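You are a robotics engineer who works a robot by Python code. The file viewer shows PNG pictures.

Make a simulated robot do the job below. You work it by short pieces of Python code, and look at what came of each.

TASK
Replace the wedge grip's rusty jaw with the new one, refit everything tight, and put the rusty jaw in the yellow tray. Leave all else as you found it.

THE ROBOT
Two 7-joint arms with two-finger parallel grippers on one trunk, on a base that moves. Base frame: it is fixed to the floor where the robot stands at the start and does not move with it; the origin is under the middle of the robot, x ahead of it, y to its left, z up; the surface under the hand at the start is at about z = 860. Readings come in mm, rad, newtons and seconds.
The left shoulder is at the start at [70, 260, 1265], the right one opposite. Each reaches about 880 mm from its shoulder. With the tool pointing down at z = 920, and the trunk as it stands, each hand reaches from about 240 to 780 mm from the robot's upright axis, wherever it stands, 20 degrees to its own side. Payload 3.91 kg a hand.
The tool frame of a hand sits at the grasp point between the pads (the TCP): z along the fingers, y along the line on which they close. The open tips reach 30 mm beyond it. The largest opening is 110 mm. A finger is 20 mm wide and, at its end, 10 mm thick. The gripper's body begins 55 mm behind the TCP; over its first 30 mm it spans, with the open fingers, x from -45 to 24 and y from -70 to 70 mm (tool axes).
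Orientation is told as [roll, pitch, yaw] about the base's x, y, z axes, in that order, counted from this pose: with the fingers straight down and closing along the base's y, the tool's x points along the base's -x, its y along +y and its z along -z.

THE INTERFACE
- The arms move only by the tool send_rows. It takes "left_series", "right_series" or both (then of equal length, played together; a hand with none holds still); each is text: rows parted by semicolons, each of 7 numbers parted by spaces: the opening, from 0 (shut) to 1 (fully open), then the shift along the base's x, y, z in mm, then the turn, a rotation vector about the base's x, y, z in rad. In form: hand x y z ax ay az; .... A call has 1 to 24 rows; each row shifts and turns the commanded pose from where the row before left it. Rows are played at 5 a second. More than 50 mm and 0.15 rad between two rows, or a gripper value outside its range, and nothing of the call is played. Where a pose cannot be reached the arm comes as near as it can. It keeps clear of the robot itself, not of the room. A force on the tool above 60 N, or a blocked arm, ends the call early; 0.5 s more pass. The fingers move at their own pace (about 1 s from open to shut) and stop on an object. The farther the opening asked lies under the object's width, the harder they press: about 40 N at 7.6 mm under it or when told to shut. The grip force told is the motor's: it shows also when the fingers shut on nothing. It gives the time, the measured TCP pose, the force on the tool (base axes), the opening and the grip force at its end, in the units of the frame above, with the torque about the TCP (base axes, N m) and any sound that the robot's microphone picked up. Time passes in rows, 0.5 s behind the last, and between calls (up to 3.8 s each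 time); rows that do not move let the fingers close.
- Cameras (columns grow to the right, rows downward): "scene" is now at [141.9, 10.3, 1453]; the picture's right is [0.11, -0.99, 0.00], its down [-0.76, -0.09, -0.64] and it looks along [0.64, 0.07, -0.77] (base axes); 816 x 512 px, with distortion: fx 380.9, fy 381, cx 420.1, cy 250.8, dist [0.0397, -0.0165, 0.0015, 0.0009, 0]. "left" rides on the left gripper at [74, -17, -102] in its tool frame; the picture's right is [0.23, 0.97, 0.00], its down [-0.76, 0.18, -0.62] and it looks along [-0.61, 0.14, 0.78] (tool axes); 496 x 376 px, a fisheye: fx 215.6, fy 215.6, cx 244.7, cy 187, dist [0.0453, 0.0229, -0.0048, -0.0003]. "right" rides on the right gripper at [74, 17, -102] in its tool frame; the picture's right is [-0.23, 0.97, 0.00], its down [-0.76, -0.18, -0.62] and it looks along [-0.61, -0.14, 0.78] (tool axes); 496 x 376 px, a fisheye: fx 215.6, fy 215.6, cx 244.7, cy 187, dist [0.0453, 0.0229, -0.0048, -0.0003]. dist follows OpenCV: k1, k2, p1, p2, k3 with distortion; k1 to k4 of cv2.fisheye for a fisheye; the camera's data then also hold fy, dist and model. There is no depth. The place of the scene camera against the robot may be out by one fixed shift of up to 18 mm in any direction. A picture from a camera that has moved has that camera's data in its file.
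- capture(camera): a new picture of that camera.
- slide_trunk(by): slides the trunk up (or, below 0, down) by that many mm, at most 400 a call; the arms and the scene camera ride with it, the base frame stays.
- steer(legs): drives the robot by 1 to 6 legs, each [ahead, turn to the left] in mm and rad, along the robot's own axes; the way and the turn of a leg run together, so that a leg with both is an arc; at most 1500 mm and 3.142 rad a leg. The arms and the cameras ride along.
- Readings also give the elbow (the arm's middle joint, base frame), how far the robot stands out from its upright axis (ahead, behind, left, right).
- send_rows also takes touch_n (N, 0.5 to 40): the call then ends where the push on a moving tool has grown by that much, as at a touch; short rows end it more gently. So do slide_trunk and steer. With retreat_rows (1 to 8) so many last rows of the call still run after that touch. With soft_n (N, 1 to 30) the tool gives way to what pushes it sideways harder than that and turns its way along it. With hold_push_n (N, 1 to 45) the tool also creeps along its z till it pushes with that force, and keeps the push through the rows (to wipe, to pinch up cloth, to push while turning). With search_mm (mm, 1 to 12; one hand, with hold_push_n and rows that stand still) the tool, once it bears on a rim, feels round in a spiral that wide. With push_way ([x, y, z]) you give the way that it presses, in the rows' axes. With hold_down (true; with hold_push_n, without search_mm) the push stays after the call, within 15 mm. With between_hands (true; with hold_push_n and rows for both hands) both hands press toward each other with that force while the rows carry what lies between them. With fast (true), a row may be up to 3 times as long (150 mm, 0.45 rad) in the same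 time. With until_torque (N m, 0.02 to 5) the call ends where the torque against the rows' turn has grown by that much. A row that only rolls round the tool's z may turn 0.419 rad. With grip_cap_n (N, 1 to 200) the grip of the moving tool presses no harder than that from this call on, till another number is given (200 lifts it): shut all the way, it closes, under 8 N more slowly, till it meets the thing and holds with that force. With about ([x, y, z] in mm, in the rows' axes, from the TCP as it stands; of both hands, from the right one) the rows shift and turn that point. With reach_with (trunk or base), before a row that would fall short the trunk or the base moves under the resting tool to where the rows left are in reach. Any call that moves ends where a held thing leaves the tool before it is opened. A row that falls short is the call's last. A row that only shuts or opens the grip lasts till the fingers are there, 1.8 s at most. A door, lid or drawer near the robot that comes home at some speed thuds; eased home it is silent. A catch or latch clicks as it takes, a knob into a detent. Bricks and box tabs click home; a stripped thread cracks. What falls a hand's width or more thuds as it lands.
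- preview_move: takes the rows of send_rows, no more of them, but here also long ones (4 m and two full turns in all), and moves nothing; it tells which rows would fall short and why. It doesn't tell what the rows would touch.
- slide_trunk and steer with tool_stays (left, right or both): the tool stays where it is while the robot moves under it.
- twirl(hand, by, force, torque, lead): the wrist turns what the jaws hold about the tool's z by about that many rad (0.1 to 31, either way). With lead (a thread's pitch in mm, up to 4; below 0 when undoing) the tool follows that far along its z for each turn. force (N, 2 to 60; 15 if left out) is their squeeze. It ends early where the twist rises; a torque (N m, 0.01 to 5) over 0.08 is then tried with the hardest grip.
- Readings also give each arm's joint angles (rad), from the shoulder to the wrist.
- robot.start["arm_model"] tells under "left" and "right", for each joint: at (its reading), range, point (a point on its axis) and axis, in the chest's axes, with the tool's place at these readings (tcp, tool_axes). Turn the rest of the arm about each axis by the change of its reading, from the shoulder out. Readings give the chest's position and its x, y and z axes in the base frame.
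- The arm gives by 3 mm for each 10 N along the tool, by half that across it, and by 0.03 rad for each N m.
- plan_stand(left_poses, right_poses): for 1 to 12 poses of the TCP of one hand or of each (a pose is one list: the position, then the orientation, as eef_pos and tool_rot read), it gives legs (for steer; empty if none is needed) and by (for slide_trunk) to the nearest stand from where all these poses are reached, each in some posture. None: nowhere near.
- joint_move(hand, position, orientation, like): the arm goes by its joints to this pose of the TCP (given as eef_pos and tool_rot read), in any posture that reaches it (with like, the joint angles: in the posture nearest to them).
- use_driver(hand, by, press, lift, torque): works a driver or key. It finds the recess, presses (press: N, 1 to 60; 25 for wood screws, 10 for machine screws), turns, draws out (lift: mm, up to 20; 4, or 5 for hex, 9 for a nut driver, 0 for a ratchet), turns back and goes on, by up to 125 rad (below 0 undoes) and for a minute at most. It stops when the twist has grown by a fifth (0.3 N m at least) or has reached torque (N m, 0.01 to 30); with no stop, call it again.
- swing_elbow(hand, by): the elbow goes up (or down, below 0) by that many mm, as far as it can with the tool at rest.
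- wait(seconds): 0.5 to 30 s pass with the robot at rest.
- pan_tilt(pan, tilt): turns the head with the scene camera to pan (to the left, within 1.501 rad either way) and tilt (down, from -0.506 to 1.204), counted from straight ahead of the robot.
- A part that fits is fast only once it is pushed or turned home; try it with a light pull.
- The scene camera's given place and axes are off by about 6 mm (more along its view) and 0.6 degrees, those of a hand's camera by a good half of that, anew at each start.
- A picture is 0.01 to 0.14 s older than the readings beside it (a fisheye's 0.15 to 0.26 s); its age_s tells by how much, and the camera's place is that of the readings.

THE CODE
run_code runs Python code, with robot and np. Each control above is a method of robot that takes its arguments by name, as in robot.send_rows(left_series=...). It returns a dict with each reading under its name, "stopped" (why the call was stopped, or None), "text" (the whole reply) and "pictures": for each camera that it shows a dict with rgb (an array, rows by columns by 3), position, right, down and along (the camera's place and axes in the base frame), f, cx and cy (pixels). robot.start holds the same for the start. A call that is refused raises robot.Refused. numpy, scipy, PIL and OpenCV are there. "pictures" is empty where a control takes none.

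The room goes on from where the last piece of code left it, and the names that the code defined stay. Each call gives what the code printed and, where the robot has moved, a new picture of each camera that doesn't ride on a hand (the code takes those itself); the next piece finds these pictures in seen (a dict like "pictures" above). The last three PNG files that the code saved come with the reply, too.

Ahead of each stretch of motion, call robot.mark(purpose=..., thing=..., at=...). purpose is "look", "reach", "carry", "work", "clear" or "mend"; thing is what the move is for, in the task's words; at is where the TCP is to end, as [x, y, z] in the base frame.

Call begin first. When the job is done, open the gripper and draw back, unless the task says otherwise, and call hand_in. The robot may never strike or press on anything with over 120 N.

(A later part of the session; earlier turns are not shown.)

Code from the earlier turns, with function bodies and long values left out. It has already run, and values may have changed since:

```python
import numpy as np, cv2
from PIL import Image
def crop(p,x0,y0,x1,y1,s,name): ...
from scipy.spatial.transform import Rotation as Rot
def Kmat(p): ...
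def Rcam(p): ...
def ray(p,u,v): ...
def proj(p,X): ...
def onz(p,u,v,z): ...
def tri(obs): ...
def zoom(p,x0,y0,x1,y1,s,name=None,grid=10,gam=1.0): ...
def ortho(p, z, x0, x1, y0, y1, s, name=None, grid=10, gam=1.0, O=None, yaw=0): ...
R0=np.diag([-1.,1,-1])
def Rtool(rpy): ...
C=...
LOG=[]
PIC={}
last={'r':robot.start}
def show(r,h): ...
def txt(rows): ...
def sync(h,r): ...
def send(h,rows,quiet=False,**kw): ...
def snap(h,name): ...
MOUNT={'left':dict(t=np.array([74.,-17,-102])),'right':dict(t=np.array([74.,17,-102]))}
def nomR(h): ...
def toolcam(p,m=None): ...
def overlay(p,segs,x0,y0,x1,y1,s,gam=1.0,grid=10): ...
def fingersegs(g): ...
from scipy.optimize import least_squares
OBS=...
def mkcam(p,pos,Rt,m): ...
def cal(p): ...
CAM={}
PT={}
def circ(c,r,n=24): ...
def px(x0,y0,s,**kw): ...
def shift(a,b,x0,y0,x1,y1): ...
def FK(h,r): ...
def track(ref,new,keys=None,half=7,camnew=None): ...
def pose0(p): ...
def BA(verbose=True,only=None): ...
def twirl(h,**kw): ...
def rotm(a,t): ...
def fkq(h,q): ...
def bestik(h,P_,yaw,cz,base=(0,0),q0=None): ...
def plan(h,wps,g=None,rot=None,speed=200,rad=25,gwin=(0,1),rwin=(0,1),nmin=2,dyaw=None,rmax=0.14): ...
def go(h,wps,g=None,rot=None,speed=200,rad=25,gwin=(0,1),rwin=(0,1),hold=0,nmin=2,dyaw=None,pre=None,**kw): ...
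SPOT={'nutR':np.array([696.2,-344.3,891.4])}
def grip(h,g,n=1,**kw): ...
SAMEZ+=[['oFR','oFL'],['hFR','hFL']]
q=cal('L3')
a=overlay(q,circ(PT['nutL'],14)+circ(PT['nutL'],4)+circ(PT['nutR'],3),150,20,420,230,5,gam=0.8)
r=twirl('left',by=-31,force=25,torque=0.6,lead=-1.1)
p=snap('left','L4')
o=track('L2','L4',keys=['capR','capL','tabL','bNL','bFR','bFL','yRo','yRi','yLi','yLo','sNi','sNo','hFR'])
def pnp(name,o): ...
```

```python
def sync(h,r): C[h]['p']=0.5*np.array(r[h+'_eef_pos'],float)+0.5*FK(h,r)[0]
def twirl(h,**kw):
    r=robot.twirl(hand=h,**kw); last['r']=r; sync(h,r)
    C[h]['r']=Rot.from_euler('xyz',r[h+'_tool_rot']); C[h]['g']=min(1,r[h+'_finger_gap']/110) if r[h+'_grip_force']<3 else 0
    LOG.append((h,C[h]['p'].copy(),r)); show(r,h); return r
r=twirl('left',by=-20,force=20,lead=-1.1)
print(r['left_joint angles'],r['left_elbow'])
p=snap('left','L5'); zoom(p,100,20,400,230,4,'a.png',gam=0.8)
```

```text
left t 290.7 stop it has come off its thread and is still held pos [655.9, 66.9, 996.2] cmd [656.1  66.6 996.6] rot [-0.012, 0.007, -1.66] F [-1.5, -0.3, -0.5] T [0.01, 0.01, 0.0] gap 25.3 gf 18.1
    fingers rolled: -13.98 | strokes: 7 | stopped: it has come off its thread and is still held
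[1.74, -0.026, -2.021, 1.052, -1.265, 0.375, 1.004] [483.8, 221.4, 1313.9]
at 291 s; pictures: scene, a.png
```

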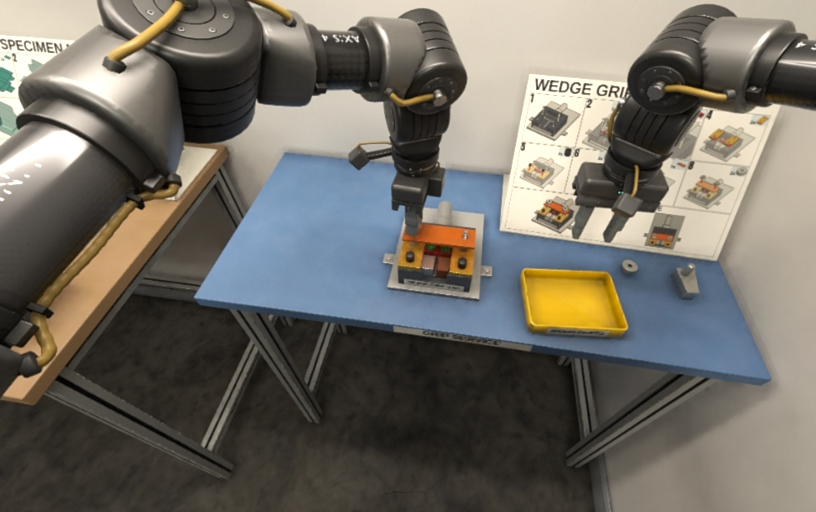

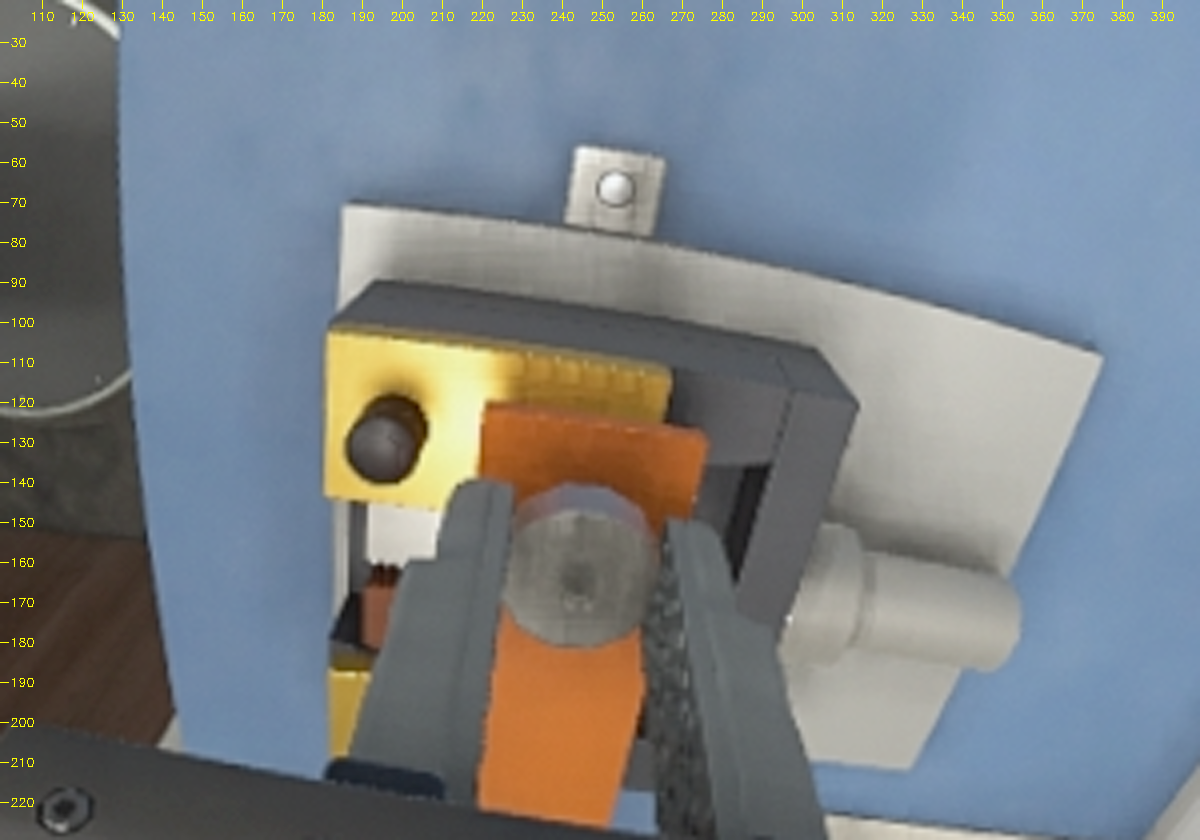

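```python
YAW=-0.016
C['left']['r']=Rot.from_euler('xyz',[-0.009,0.005,-1.66])
robot.mark(purpose='carry',thing='left thumb nut, to the bench on the left',at=[600,185,891])
p0=C['left']['p'].copy()
r=go('left',[p0+[0,0,28],[605,175,1005],[600,185,902]],rot=[0,0,YAW-np.pi/2],rad=[12,50],rwin=(0.3,1),speed=170,grip_cap_n=20)
r=go('left',[[600,185,887]],speed=30,touch_n=2.5)
print(r['left_joint angles'],np.round(FK('left',r)[0],1))
p=snap('left','L6'); zoom(p,0,0,496,260,3,'a.png',gam=0.8,grid=20)
```

```text
left t 293.3 stop None pos [600.2, 184.9, 900.8] cmd [600. 185. 902.] rot [-0.003, 0.006, -1.591] F [0.5, -0.3, -1.2] T [0.01, -0.01, -0.02] gap 25.3 gf 17.4
    left joints allow a turn about the tool's z of: [4.363, -1.92]
left t 294.6 stop stopped in row 4 (left hand): the force on the tool changed by as much as was asked; the commanded pose now lies on the row's line, as far along as the tool got pos [598.4, 186.4, 892.9] cmd [598.9 185.9 893.8] rot [-0.003, 0.004, -1.591] F [-0.7, 0.0, 0.9] T [0.0, -0.03, -0.01] gap 25.3 gf 17.6
    left joints allow a turn about the tool's z of: [4.363, -1.92] | stopped in row 4 (left hand): the force on the tool changed by as much as was asked; the commanded pose now lies on the row's line, as far along as the tool got
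[1.604, 0.328, -2.049, 1.477, -1.114, 0.075, 1.138] [599.4 185.4 894.6]
at 295 s; pictures: scene, a.png
```

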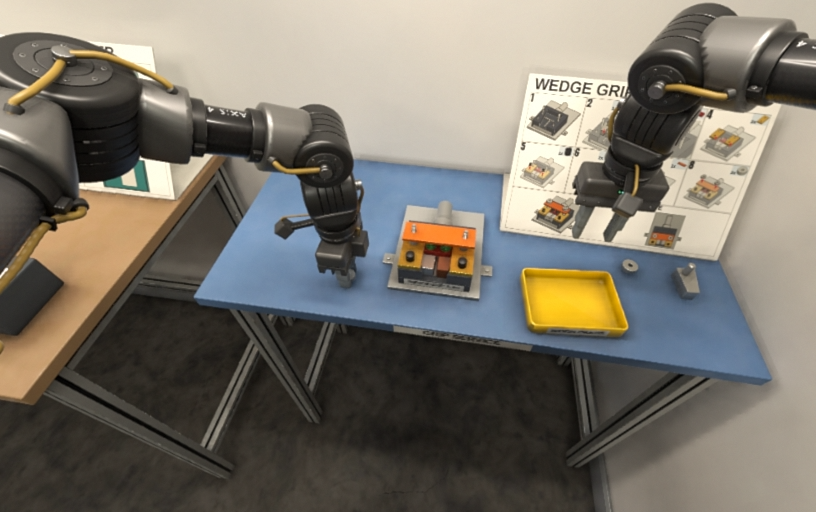

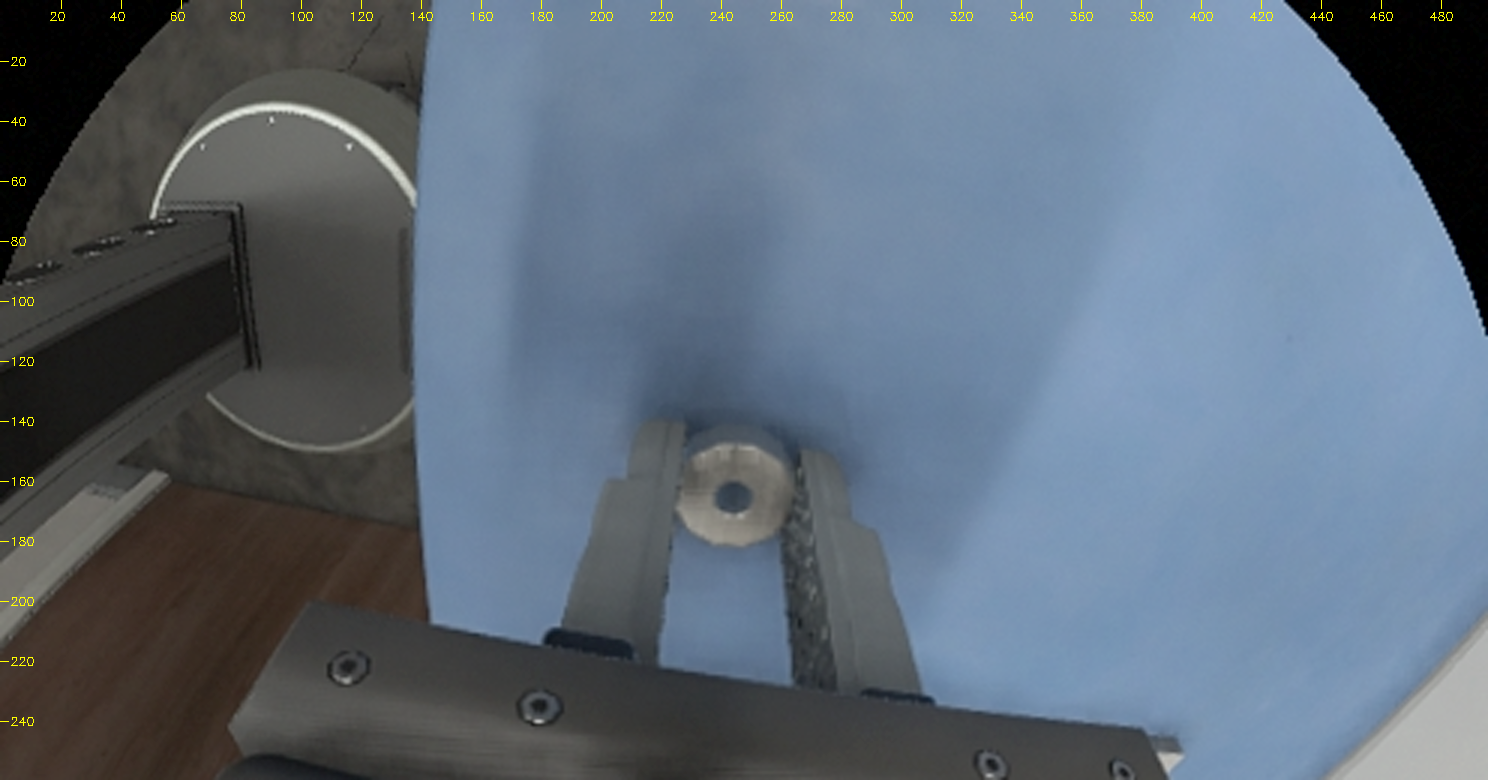

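```python
def send(h,rows,quiet=False,**kw):
    for i in range(0,len(rows),24):
        ch=rows[i:i+24]; p_0=C[h]['p'].copy(); r_0=C[h]['r']
        r=robot.send_rows(**{h+'_series':txt(ch)},**kw)
        path=[p_0]; rots=[r_0]
        for w in ch:
            path.append(path[-1]+np.array(w[1:4])); rots.append(Rot.from_rotvec(w[4:7])*rots[-1])
        C[h]['p']=path[-1]; C[h]['r']=rots[-1]; C[h]['g']=ch[-1][0]
        if kw.get('hold_push_n') or kw.get('soft_n'):
            sync(h,r); C[h]['r']=Rot.from_euler('xyz',r[h+'_tool_rot']) if kw.get('soft_n') else C[h]['r']
        elif r['stopped']:
            m=0.5*np.array(r[h+'_eef_pos'],float)+0.5*FK(h,r)[0]; best=None
            for k in range(len(ch)):
                a,b=path[k],path[k+1]; d=b-a; t=np.clip((m-a)@d/max(d@d,1e-9),0,1); e=np.linalg.norm(a+t*d-m)
                if best is None or e<best[0]: best=(e,a+t*d,k)
            C[h]['p']=best[1] if best[0]<2.5 else m
            if np.abs(np.array(ch)[:,4:]).sum()>0.01: C[h]['r']=Rot.from_euler('xyz',r[h+'_tool_rot'])
        last['r']=r; LOG.append((h,C[h]['p'].copy(),r))
        if not quiet or r['stopped']: show(r,h)
        if r['stopped']: break
    return r
def show(r,h):
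    s=r['stopped']
    print(h,'t',r.get('t'),'STOP '+s[:90] if s else '','pos',r[h+'_eef_pos'],'fk',np.round(FK(h,r)[0],1),'cmd',np.round(C[h]['p'],1),'rot',r[h+'_tool_rot'],'F',r[h+'_wrist_force'],'Fm',r.get(h+'_mean force'),'T',r[h+'_wrist_torque'],'gap',r[h+'_finger_gap'],'gf',r[h+'_grip_force'])
    skip=['t:','left_','right_','trunk','robot x','stands','chest','head','stopped in row','left joints allow','right joints allow']
    extra=[l for l in r['text'].split('\n') if not any(l.startswith(k) for k in skip)]
    if extra: print('   ',' | '.join(extra))
C['left']['p']=np.array([600,185,893.6]); SPOT['nutL']=C['left']['p'].copy()
OC=(PT['studR']+PT['nutL']+PT['nutR']+PT['nutL'])/4; print(OC)
robot.mark(purpose='clear',thing='left thumb nut',at=[600,185,960])
grip('left',38,quiet=True)
robot.mark(purpose='reach',thing='orange bar of the wedge grip',at=[OC[0],OC[1],976])
r=go('left',[[600,185,1010],[650,30,1025],[OC[0],OC[1],1003]],g=56,rad=[45,20],gwin=(0.3,0.9),hold=2)
p=snap('left','L7'); zoom(p,140,20,350,230,6,'a.png',gam=0.8)
zoom(PIC['L5'],170,90,300,170,10,'b.png',gam=0.8)
```

```text
[654.74178675  21.03707346 966.23704819]
left t 298.3  pos [655.2, 21.3, 1002.0] fk [ 654.2   21.3 1003.6] cmd [ 654.7   21.  1003. ] rot [-0.004, 0.006, -1.581] F [0.9, 0.6, -0.4] Fm [-0.11, -0.24, -0.22] T [0.01, -0.01, 0.0] gap 56.4 gf 0.0
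at 298 s; pictures: scene, a.png, b.png
```

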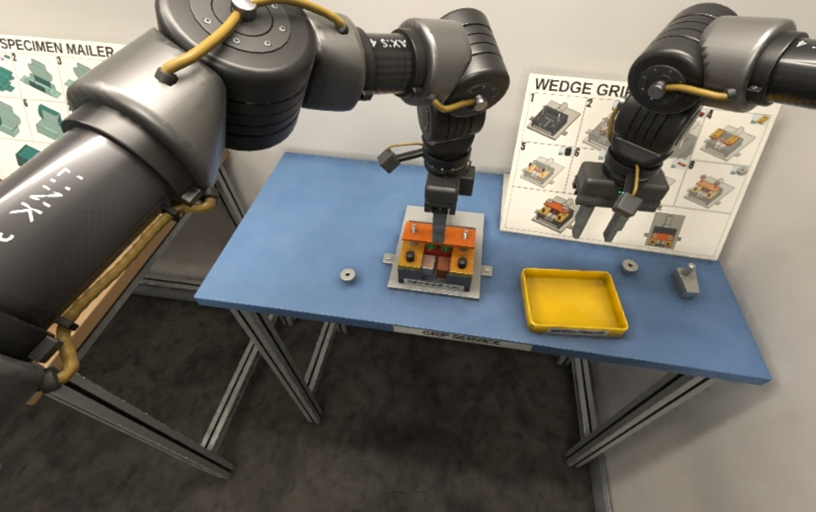

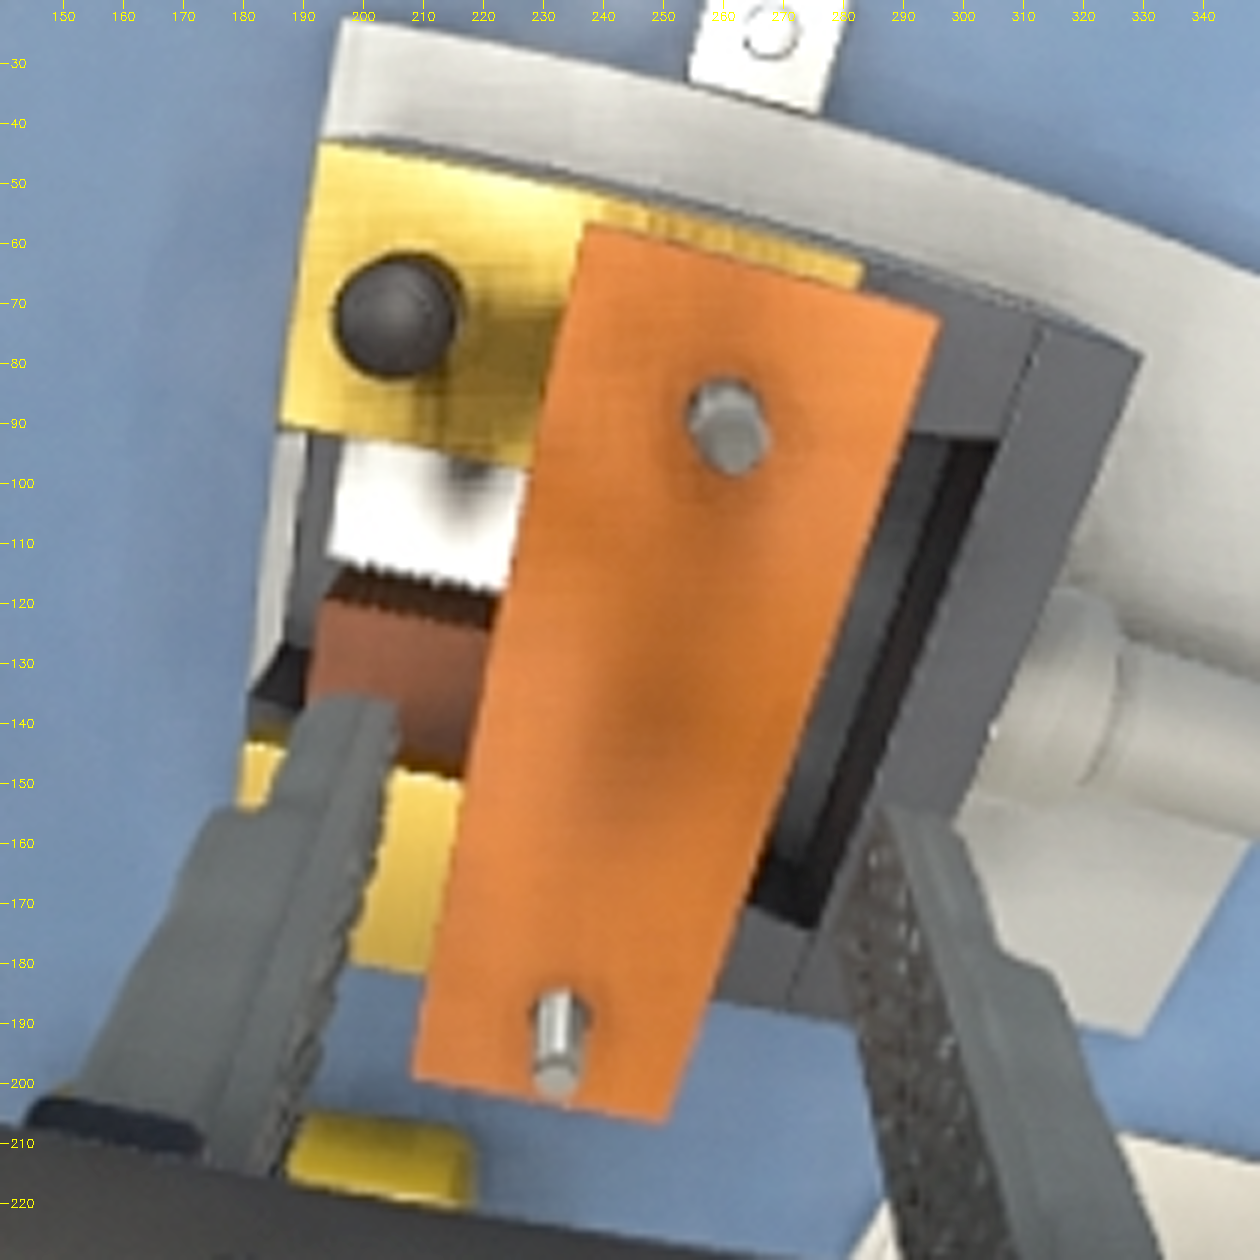

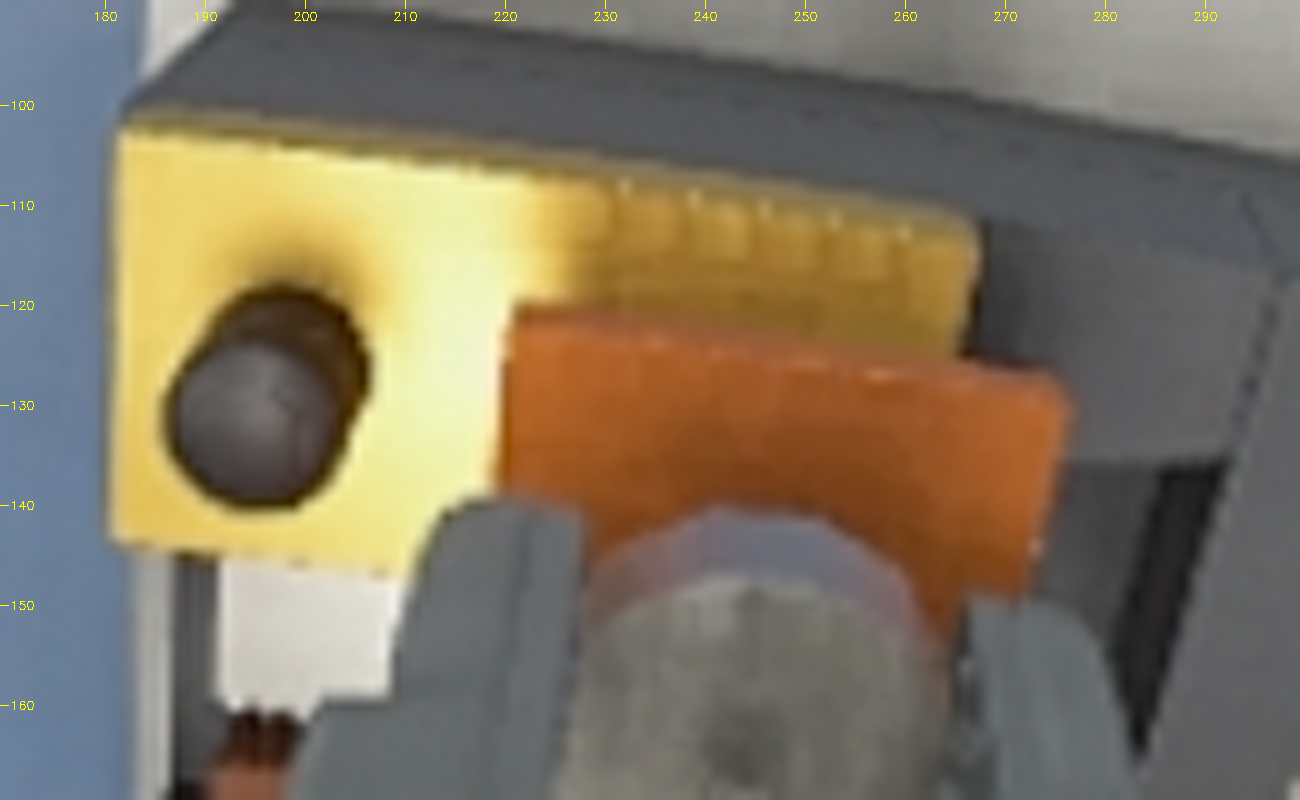

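```python
OBS['L7']=px(140,20,6,nutL=(733,443),studR=(556,1076),capL=(390,320),tabL=(771,31),bNL=(343,17),bFR=(1140,1038),yLo=(321,143),yLi=(278,425),yRi=(245,745),oNL=(586,224),oFL=(941,317),oNR=(411,1077),oFR=(666,1123),sNi=(327,555),hFL=(1143,356))
SAMEZ[0]=['nutR','nutL','studR']
BA()
OC=np.mean([PT[k] for k in ['oNL','oNR','oFL','oFR']],0); print('OC',OC)
pnp('L7',OBS['L7'])
for uv in [(728,415),(561,1015)]: print(onz(cal('L7'),140+uv[0]/6-.5,20+uv[1]/6-.5,951.5))
```

```text
cost 96.3483624598514 515
L [ 1.33  0.3  -1.48] [-0.0028 -0.0042  0.0004] R [-1.45 -0.82  2.4 ] [-0.0014 -0.0006 -0.0064] [ 1.56  0.37  9.43 29.96]
R2 [ 0.51 -0.58 -1.22] [-0.001   0.0007  0.0005]
R1 [0.93 1.18 0.06] [-0.0005  0.0001 -0.0003]
R0 [0.3  0.07 0.14] [ 0.001  -0.0005 -0.0015]
L0 [ 0.3  -0.25  0.57] [-0.0011 -0.0016  0.0003]
R3 [-0.02 -0.39  1.15] [ 0.0004 -0.0002  0.0002]
R3b [ 0.07 -0.23 -0.04] [-0.0002 -0.0005  0.    ]
R5 [ 0.43  0.16 -0.23] [-0.0001 -0.001  -0.0014]
R6 [ 0.2  -0.46  0.47] [-0.0003 -0.001   0.0007]
L2 [-0.18 -0.19 -0.17] [ 0.0003  0.0013 -0.001 ]
L1 [-0.23  0.4   0.21] [ 0.0006 -0.0002 -0.0009]
L3 [-0.13 -0.19 -0.18] [-0.0007 -0.     -0.0003]
L7 [-0.7   0.56 -0.65] [0.0015 0.0011 0.0018]
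bFL [805.6 103.3 868. ] [0.7 0.5 0.9]
bFR [803.  -66.9 867.9] [0.6 0.5 0.9]
bNL [586.7 106.9 868. ] [0.3 0.3 0.8]
bNR [584.  -62.9 867.9] [0.4 0.4 0.8]
capL [613.6  67.6 935.9] [0.3 0.3 0.7]
capR [611.9 -24.2 935.8] [0.3 0.3 0.7]
hFL [717.7  85.5 913.6] [0.5 0.4 0.9]
hFR [714.7 -45.6 913.6] [0.4 0.4 0.8]
nutL [655.7  67.  966.4] [0.3 0.3 0.7]
nutR [654.3 -25.1 966.4] [0.4 0.3 0.7]
oFL [677.1  84.6 951. ] [0.3 0.3 0.8]
oFR [674.9 -43.4 951. ] [0.3 0.3 0.7]
oNL [635.2  85.2 951.1] [0.3 0.3 0.7]
oNR [632.9 -42.4 951.3] [0.3 0.3 0.7]
sNi [605.3  25.6 911.7] [0.3 0.3 0.8]
sNo [605.6  45.4 911.8] [0.3 0.3 0.9]
studR [653.8 -24.8 966.3] [0.3 0.4 0.7]
tabL [656.2 118.5 863.6] [0.4 0.4 0.9]
tabR [652.8 -76.3 863.7] [0.4 0.4 0.9]
yLi [597.6  48.  922.1] [0.3 0.3 0.7]
yLo [598.2  87.9 922. ] [0.3 0.3 0.7]
yRi [596.5  -3.9 922.2] [0.3 0.3 0.7]
yRo [596.4 -43.8 922.2] [0.3 0.3 0.7]
R5 {'oFR': [0.2, 1.1]}
L1 {'yRi': [-1.1, 0.0]}
[[0.1, 0.3], [0.3, 0.1], [0.0, -0.2], [-0.1, 0.1], [-0.1, -0.1], [0.1, -0.2], [-0.2, -0.4], [0.1, 0.0], [-0.2, 0.4], [0.3, 0.1], [-0.3, 0.7], [0.3, 0.3], [0.0, -0.3], [0.2, -0.9]]
OC [655.0306033   21.00932837 951.12027214]
pnp L7 15 tcp [ 654.2   21.7 1001.8] rot [-0.0029  0.0047 -1.5818] cmd [ 654.7   21.  1003. ] rms 0.26
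[656.12120241  67.10370818 951.5       ]
[653.84645026 -24.74636916 951.5       ]
at 298 s; pictures: none, as the robot has not moved
```

```python
def adopt(h,pr):
    C[h]['p']=np.array(pr[0]); C[h]['r']=Rot.from_matrix(pr[1]@R0)
adopt('left',pnp('L7',OBS['L7']))
YAW=-0.018
r=go('left',[[655.0,21.0,976.3]],rot=[0,0,YAW-np.pi/2],g=50,speed=70)
r=grip('left',0,n=2,grip_cap_n=25)
p=snap('left','L8'); zoom(p,140,20,350,230,6,'a.png',gam=0.8)
o=track('L7','L8',keys=['nutL','studR','capL','tabL','bNL','bFR','yLo','yLi','sNi','hFL']); pnp('L8',o)
```

```text
pnp L7 15 tcp [ 654.2   21.7 1001.8] rot [-0.0029  0.0047 -1.5818] cmd [ 654.7   21.  1003. ] rms 0.26
left t 299.8  pos [656.4, 20.7, 976.5] fk [655.3  21.2 978.3] cmd [655.   21.  976.3] rot [-0.001, -0.005, -1.59] F [0.5, 0.2, -0.1] Fm None T [-0.03, 0.02, 0.01] gap 49.8 gf 0.0
left t 301.0  pos [656.0, 20.4, 976.8] fk [655.4  21.5 978.5] cmd [655.   21.  976.3] rot [-0.005, -0.002, -1.592] F [-1.2, 0.1, 0.5] Fm [-0.91, 0.27, 0.28] T [0.05, -0.01, -0.01] gap 41.0 gf 23.0
pnp L8 9 tcp [655.1  20.5 977.2] rot [-0.0037 -0.0016 -1.5916] cmd [655.   21.  976.3] rms 0.41
at 301 s; pictures: scene, a.png
```

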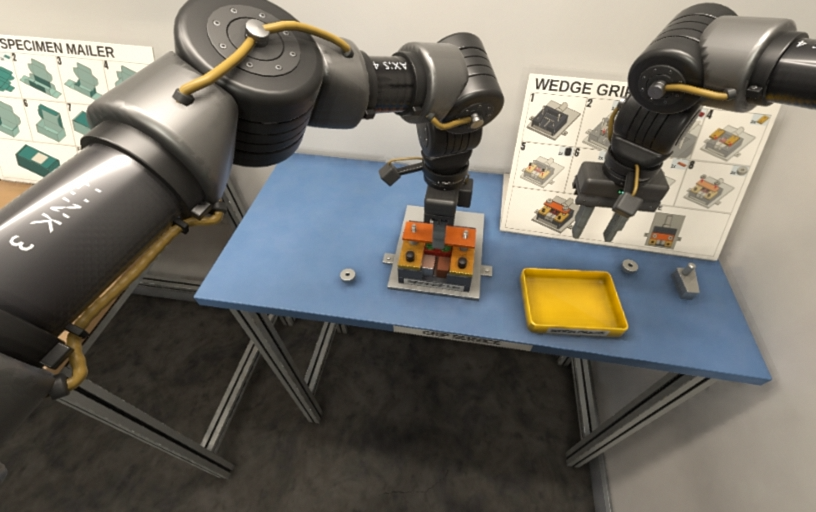

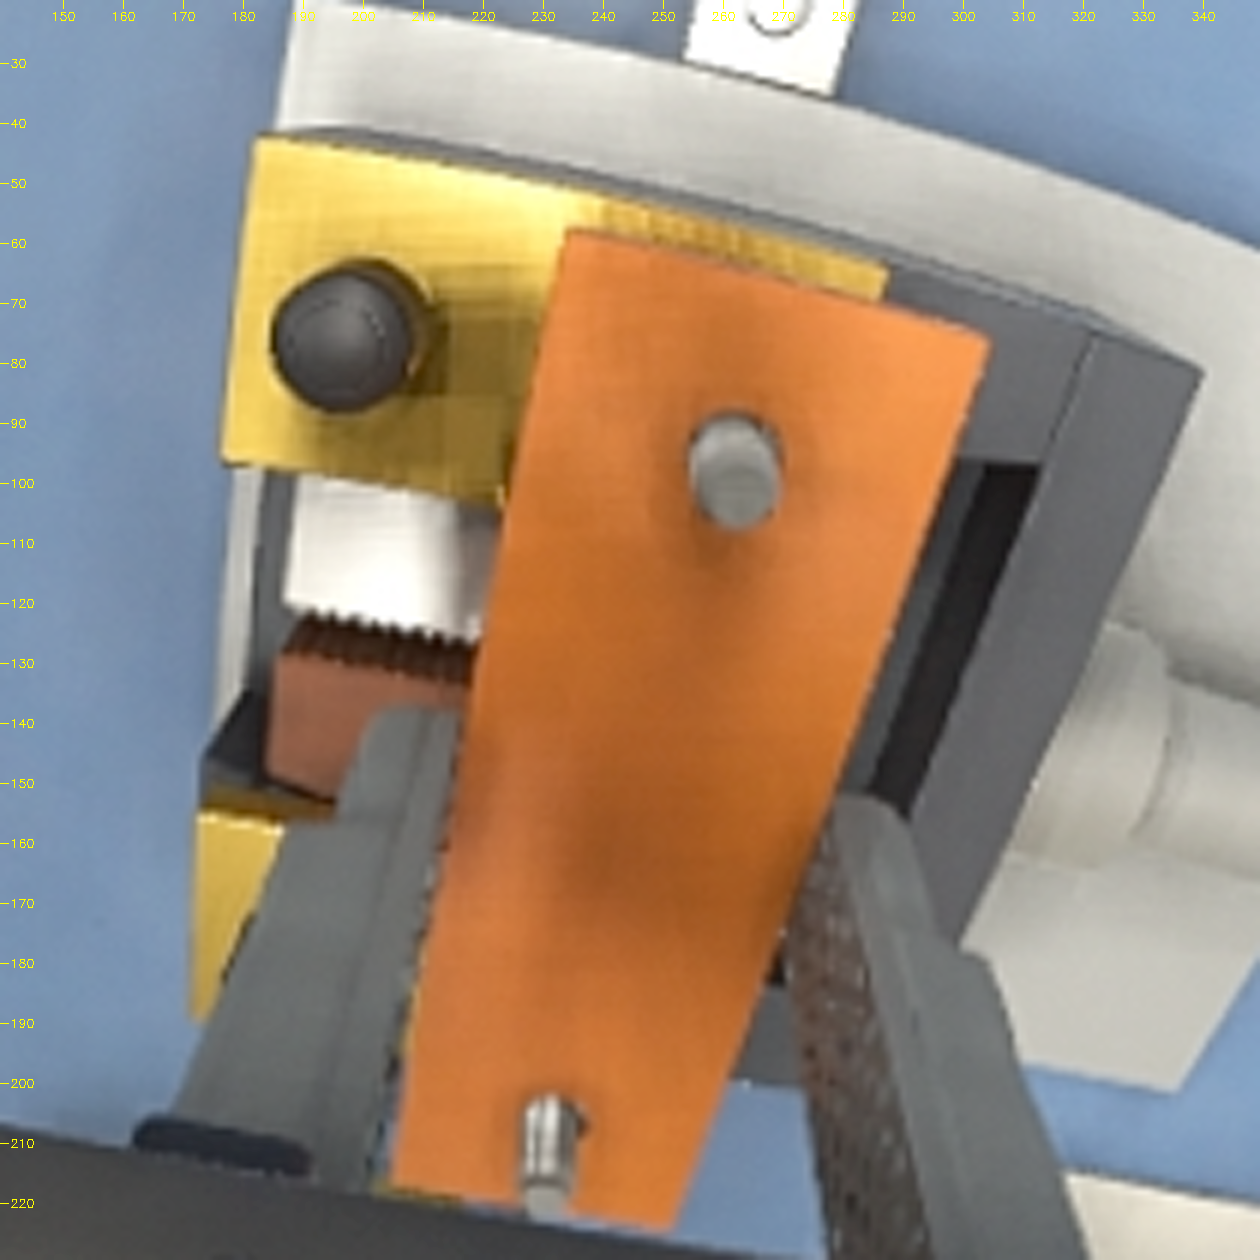

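```python
PICK={'orange':dict(cmd=C['left']['p'].copy(),true=np.array([655.1,20.5,977.2]),pic='L8')}
robot.mark(purpose='carry',thing='orange bar, to the bench on the left',at=[690,235,891])
r=go('left',[[654.8,21.0,1003]],speed=35,touch_n=8,hold=0)
p=snap('left','L9'); zoom(p,140,20,350,230,5,'a.png',gam=0.8)
```

```text
left t 303.0  pos [655.5, 20.7, 1004.5] fk [ 654.7   20.4 1004.3] cmd [ 654.8   21.  1003. ] rot [-0.003, -0.002, -1.592] F [-0.1, -0.6, -0.3] Fm None T [-0.02, -0.01, 0.01] gap 41.0 gf 23.5
at 303 s; pictures: scene, a.png
```

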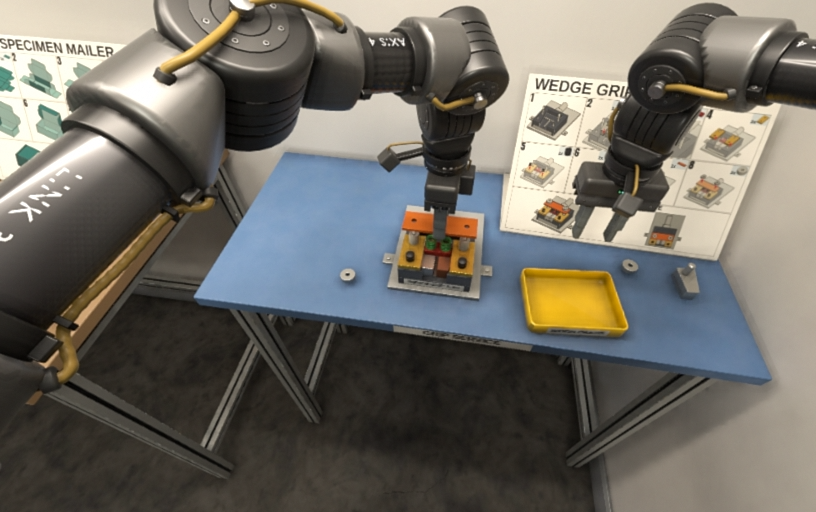

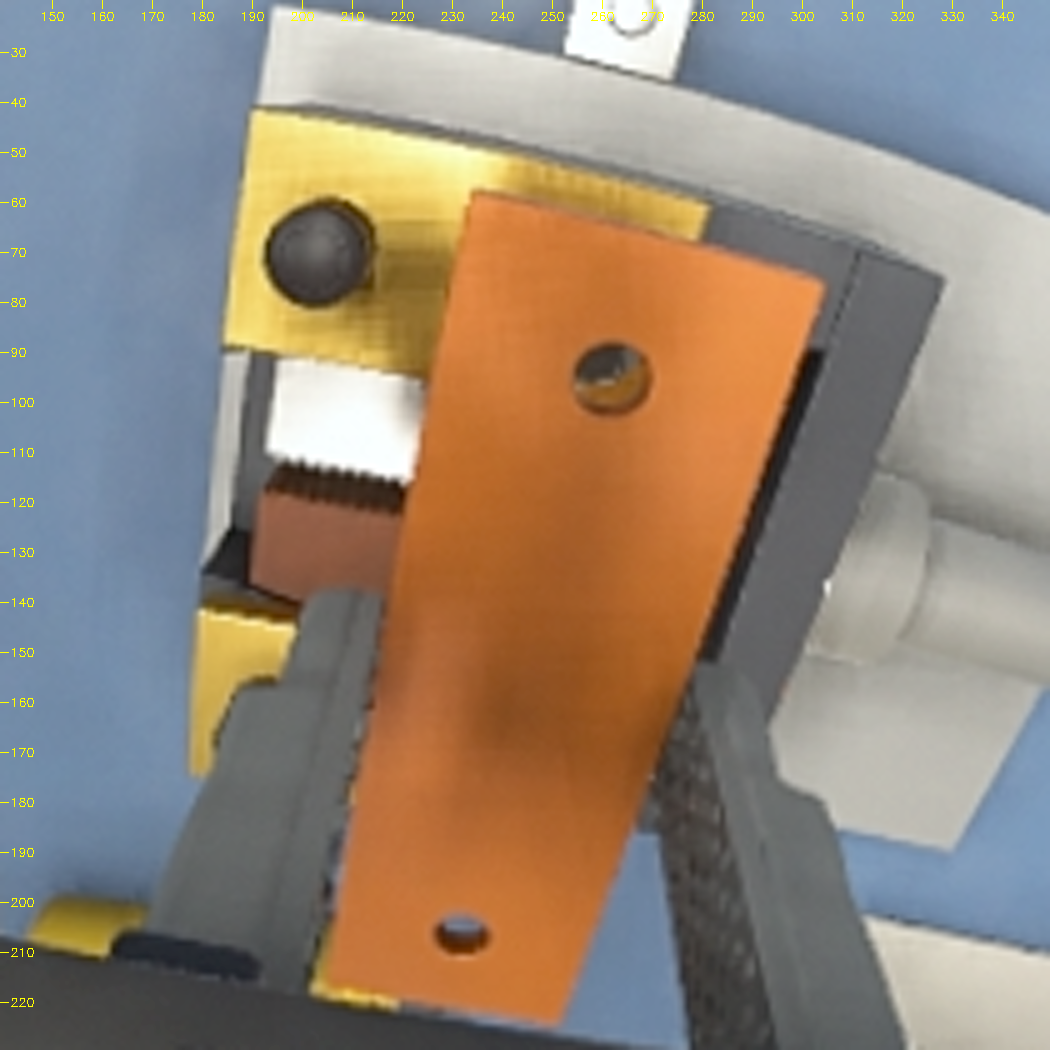

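```python
r=go('left',[[660,40,1012],[690,235,1000],[690,235,901]],rad=[15,60],speed=190)
r=go('left',[[690,235,886]],speed=30,touch_n=2.5)
p=snap('left','L10'); zoom(p,140,20,350,230,4,'a.png',gam=0.8)
s=snap('scene','S2'); zoom(s,380,200,500,305,9,'b.png')
```

```text
left t 305.7  pos [691.1, 235.4, 901.9] fk [689.6 236.5 901.7] cmd [690. 235. 901.] rot [-0.003, -0.004, -1.592] F [-0.3, 0.5, -1.8] Fm None T [0.0, 0.02, -0.01] gap 41.0 gf 23.0
left t 307.2 STOP stopped in row 4 (left hand): the force on the tool changed by as much as was asked; the c pos [691.1, 235.0, 890.5] fk [689.5 236.7 890.2] cmd [690.  235.  890.4] rot [-0.005, -0.002, -1.592] F [-0.6, 0.1, -1.6] Fm None T [0.03, -0.03, -0.02] gap 41.0 gf 23.2
at 307 s; pictures: scene, a.png, b.png
```

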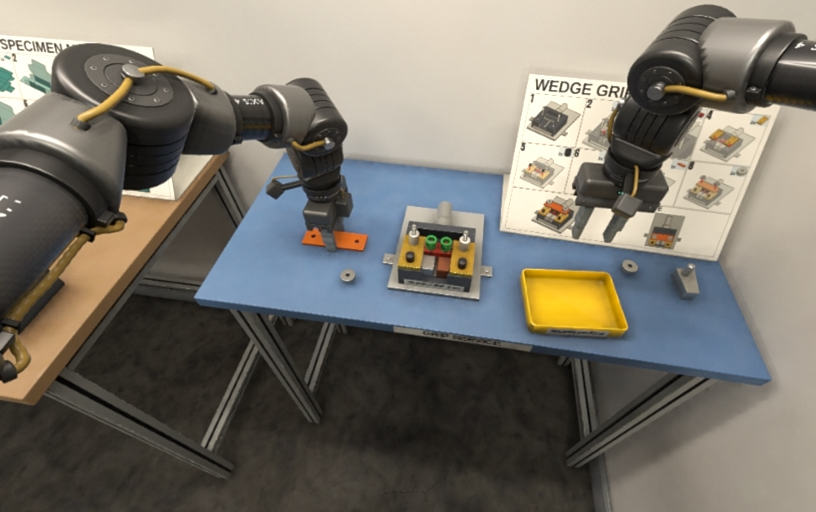

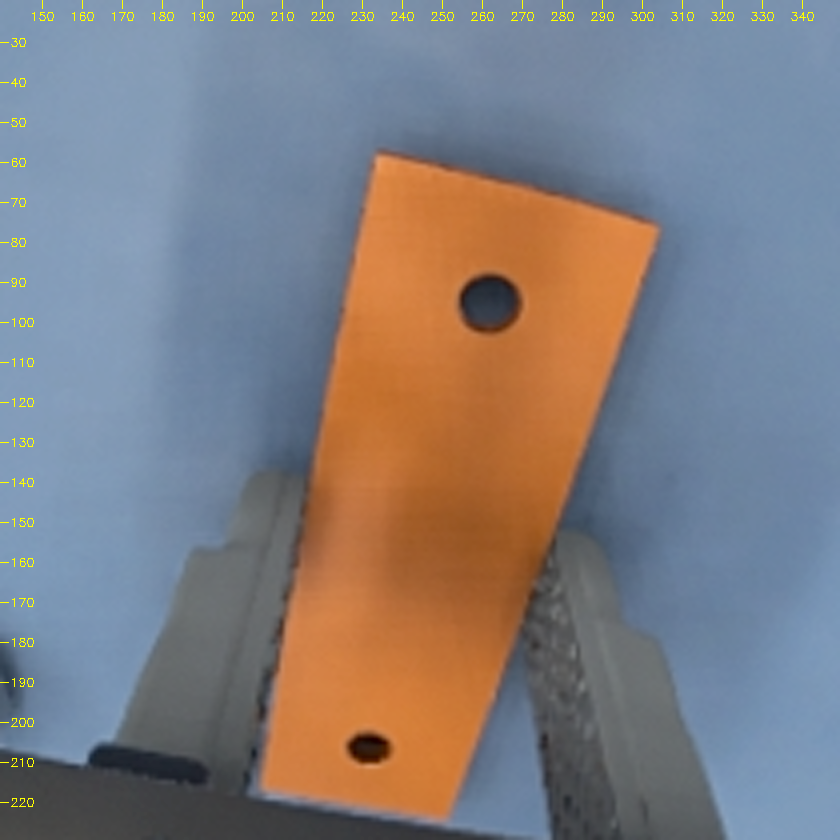

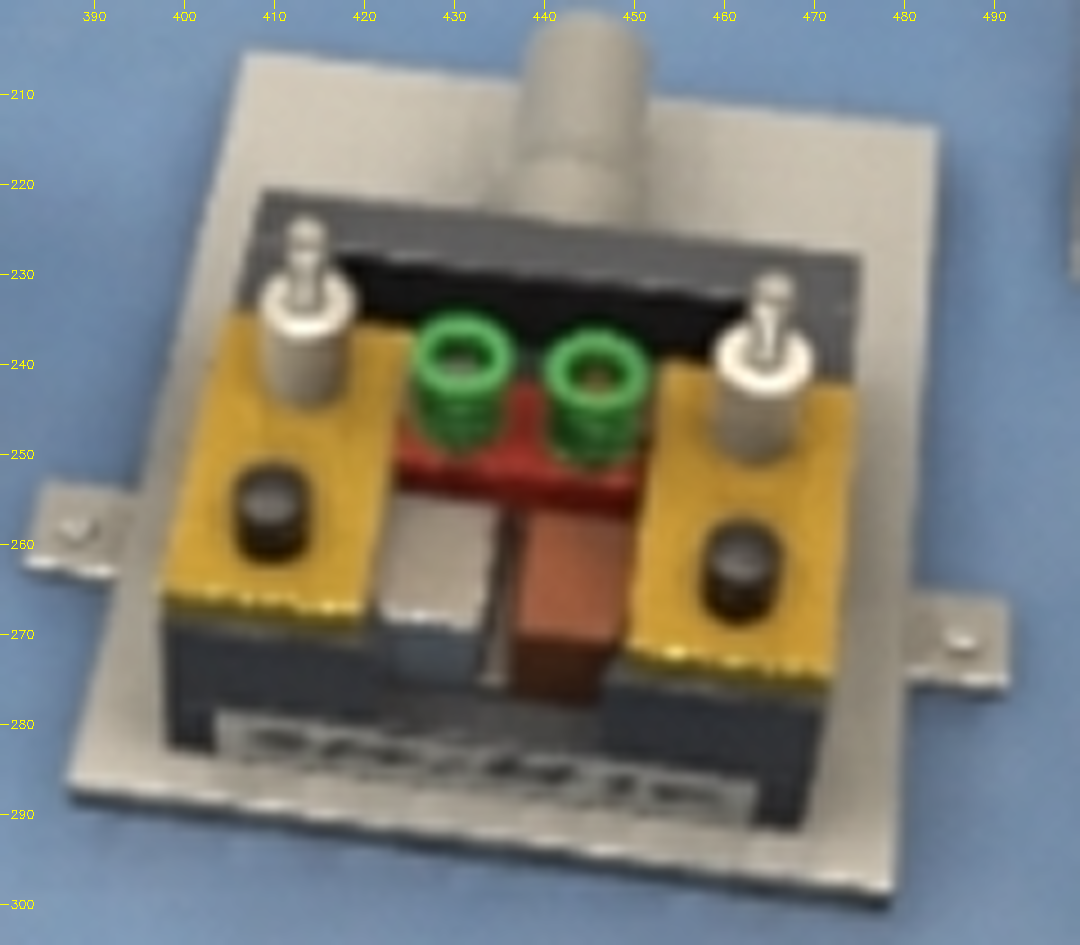

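```python
SPOT['orange']=C['left']['p'].copy()
def scenecal(p,o):
    ks=list(o)
    def mk(d):
        q=dict(p); q['position']=np.array(p['position'])+d[:3]; q['right'],q['down'],q['along']=Rcam(p)@Rot.from_rotvec(d[3:]).as_matrix(); return q
    s=least_squares(lambda d:np.r_[((proj(mk(d),[PT[k] for k in ks])-np.array([o[k] for k in ks]))/0.4).ravel(),d[:3]/10,d[3:]/0.01],np.zeros(6))
    print('scene',np.round(s.x,3),np.round(np.sqrt(np.mean(s.fun[:-6]**2))*0.4,2)); return mk(s.x)
SC=scenecal(PIC['S2'],px(380,200,9,nutL=(306,232),studR=(773,288),capL=(271,495),capR=(743,552),tabL=(75,527),tabR=(961,640),bNL=(66,790),bNR=(893,892),bFL=(243,52),bFR=(940,129),hFL=(263,189),hFR=(861,257),yLo=(163,594),yRo=(832,668)))
for z in (940,945,948):
    print(z,[np.round(onz(SC,*uv,z),1) for uv in px(380,200,9,a=(461,356),b=(597,374),c=(307,303),d=(764,360)).values()])
robot.mark(purpose='clear',thing='orange bar',at=[690,235,960])
grip('left',54,quiet=True)
robot.mark(purpose='reach',thing='left green spring',at=[648,35,962])
r=go('left',[[690,235,1010],[652,45,1025],[648,35,1005]],g=34,rad=[50,20],gwin=(0.3,0.9),hold=2)
p=snap('left','L11'); zoom(p,140,20,350,230,6,'a.png',gam=0.8)
```

```text
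scene [ 1.5658e+01 -8.2120e+00  1.9050e+00  1.2000e-02 -3.0000e-03 -1.5000e-02] 0.26
940 [array([651.3,  34.8, 940. ]), array([650.2,   7.4, 940. ]), array([661.2,  67.4, 940. ]), array([658.5, -25.4, 940. ])]
945 [array([646.9,  34.5, 945. ]), array([645.8,   7.4, 945. ]), array([656.7,  66.7, 945. ]), array([654. , -25.1, 945. ])]
948 [array([644.2,  34.3, 948. ]), array([643.2,   7.3, 948. ]), array([654. ,  66.4, 948. ]), array([651.3, -25. , 948. ])]
left t 310.9  pos [648.9, 34.6, 1005.4] fk [ 648.7   35.2 1004.5] cmd [ 648.   35. 1005.] rot [0.0, 0.002, -1.592] F [-0.5, 1.0, 0.4] Fm [0.49, 0.2, -0.12] T [0.01, 0.01, 0.0] gap 34.1 gf 0.0
at 311 s; pictures: scene, a.png
```

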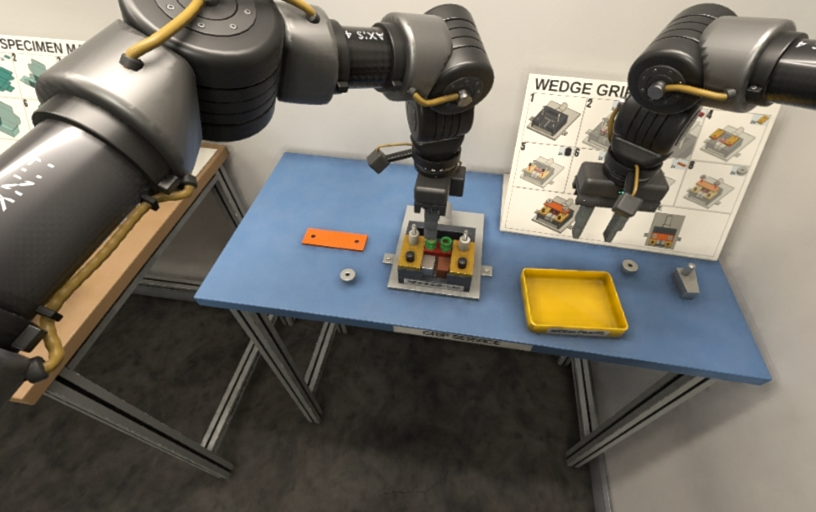

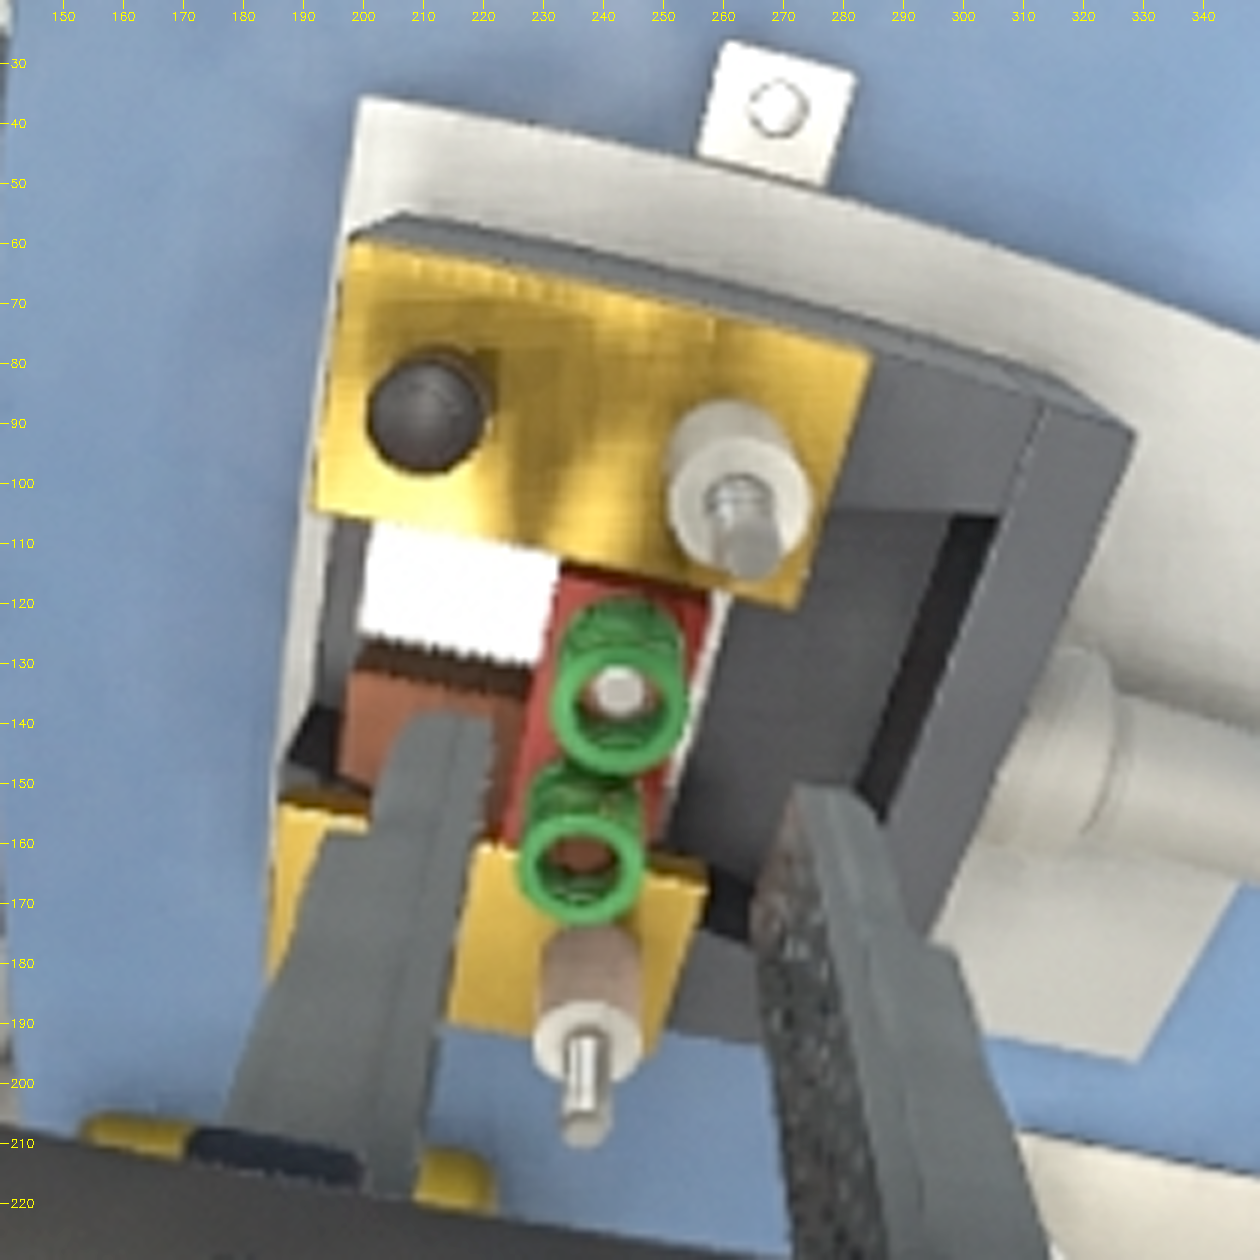

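```python
o=px(140,20,6,nutL=(750,545),studR=(585,1126),capL=(424,420),tabL=(778,108),bNL=(360,96),bFR=(1138,1061),yLo=(351,244),yLi=(315,510),yRi=(280,803),sNi=(358,635),hFL=(1136,437))
OBS['L11']=o; pr=pnp('L11',o); q=cal('L11')
f=px(140,20,6,gL=(619,711),gR=(581,868),spL=(738,499),spR=(587,1041),pegL=(621,690),yLfo=(872,356),yLfi=(795,608),yRfi=(708,888),rN=(562,567),rF=(712,596),rN2=(503,843),rF2=(662,845))
g=px(380,200,9,gL=(461,356),gR=(597,374),spL=(307,303),spR=(764,360))
for k in g: print(k,tri([(q,*f[k]),(SC,*g[k])]))
for k in ['yLfo','yLfi','yRfi']: print(k,np.round(onz(q,*f[k],922.1),1))
for k in ['rN','rF','rN2','rF2']: print(k,np.round(onz(q,*f[k],919),1))
for z in (930,935,940): print('peg',np.round(onz(q,*f['pegL'],z),1))
a=ortho(q,945.5,625,675,-40,85,9,grid=5); Image.fromarray(a).save('a.png')
zoom(PIC['L11'],215,105,275,185,14,'b.png',gam=0.8)
```

```text
pnp L11 11 tcp [ 648.1   34.8 1006.4] rot [ 5.0000e-04  1.0000e-03 -1.5914e+00] cmd [ 648.   35. 1005.] rms 0.48
gL (array([646.9070217 ,  34.41116066, 945.08309557]), [array([-0.1, -0.2]), array([ 0.1, -0. ])])
gR (array([646.60731554,   7.3037316 , 944.21515777]), [array([-0. , -0.1]), array([ 0.1, -0. ])])
spL (array([655.93486067,  67.05489569, 945.5444321 ]), [array([0.1, 0.6]), array([-0.2,  0.1])])
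spR (array([653.74237678, -25.11509976, 945.24396543]), [array([0., 0.]), array([0., 0.])])
yLfo [672.3  86.6 922.1]
yLfi [671.6  46.6 922.1]
yRfi [670.7  -6.  922.1]
rN [635.8  44.5 919. ]
rF [659.2  44.6 919. ]
rN2 [634.7  -6.2 919. ]
rF2 [661.5  -1.  919. ]
peg [647.9  30.8 930. ]
peg [647.4  33.  935. ]
peg [647.   35.2 940. ]
at 311 s; pictures: a.png, b.png
```

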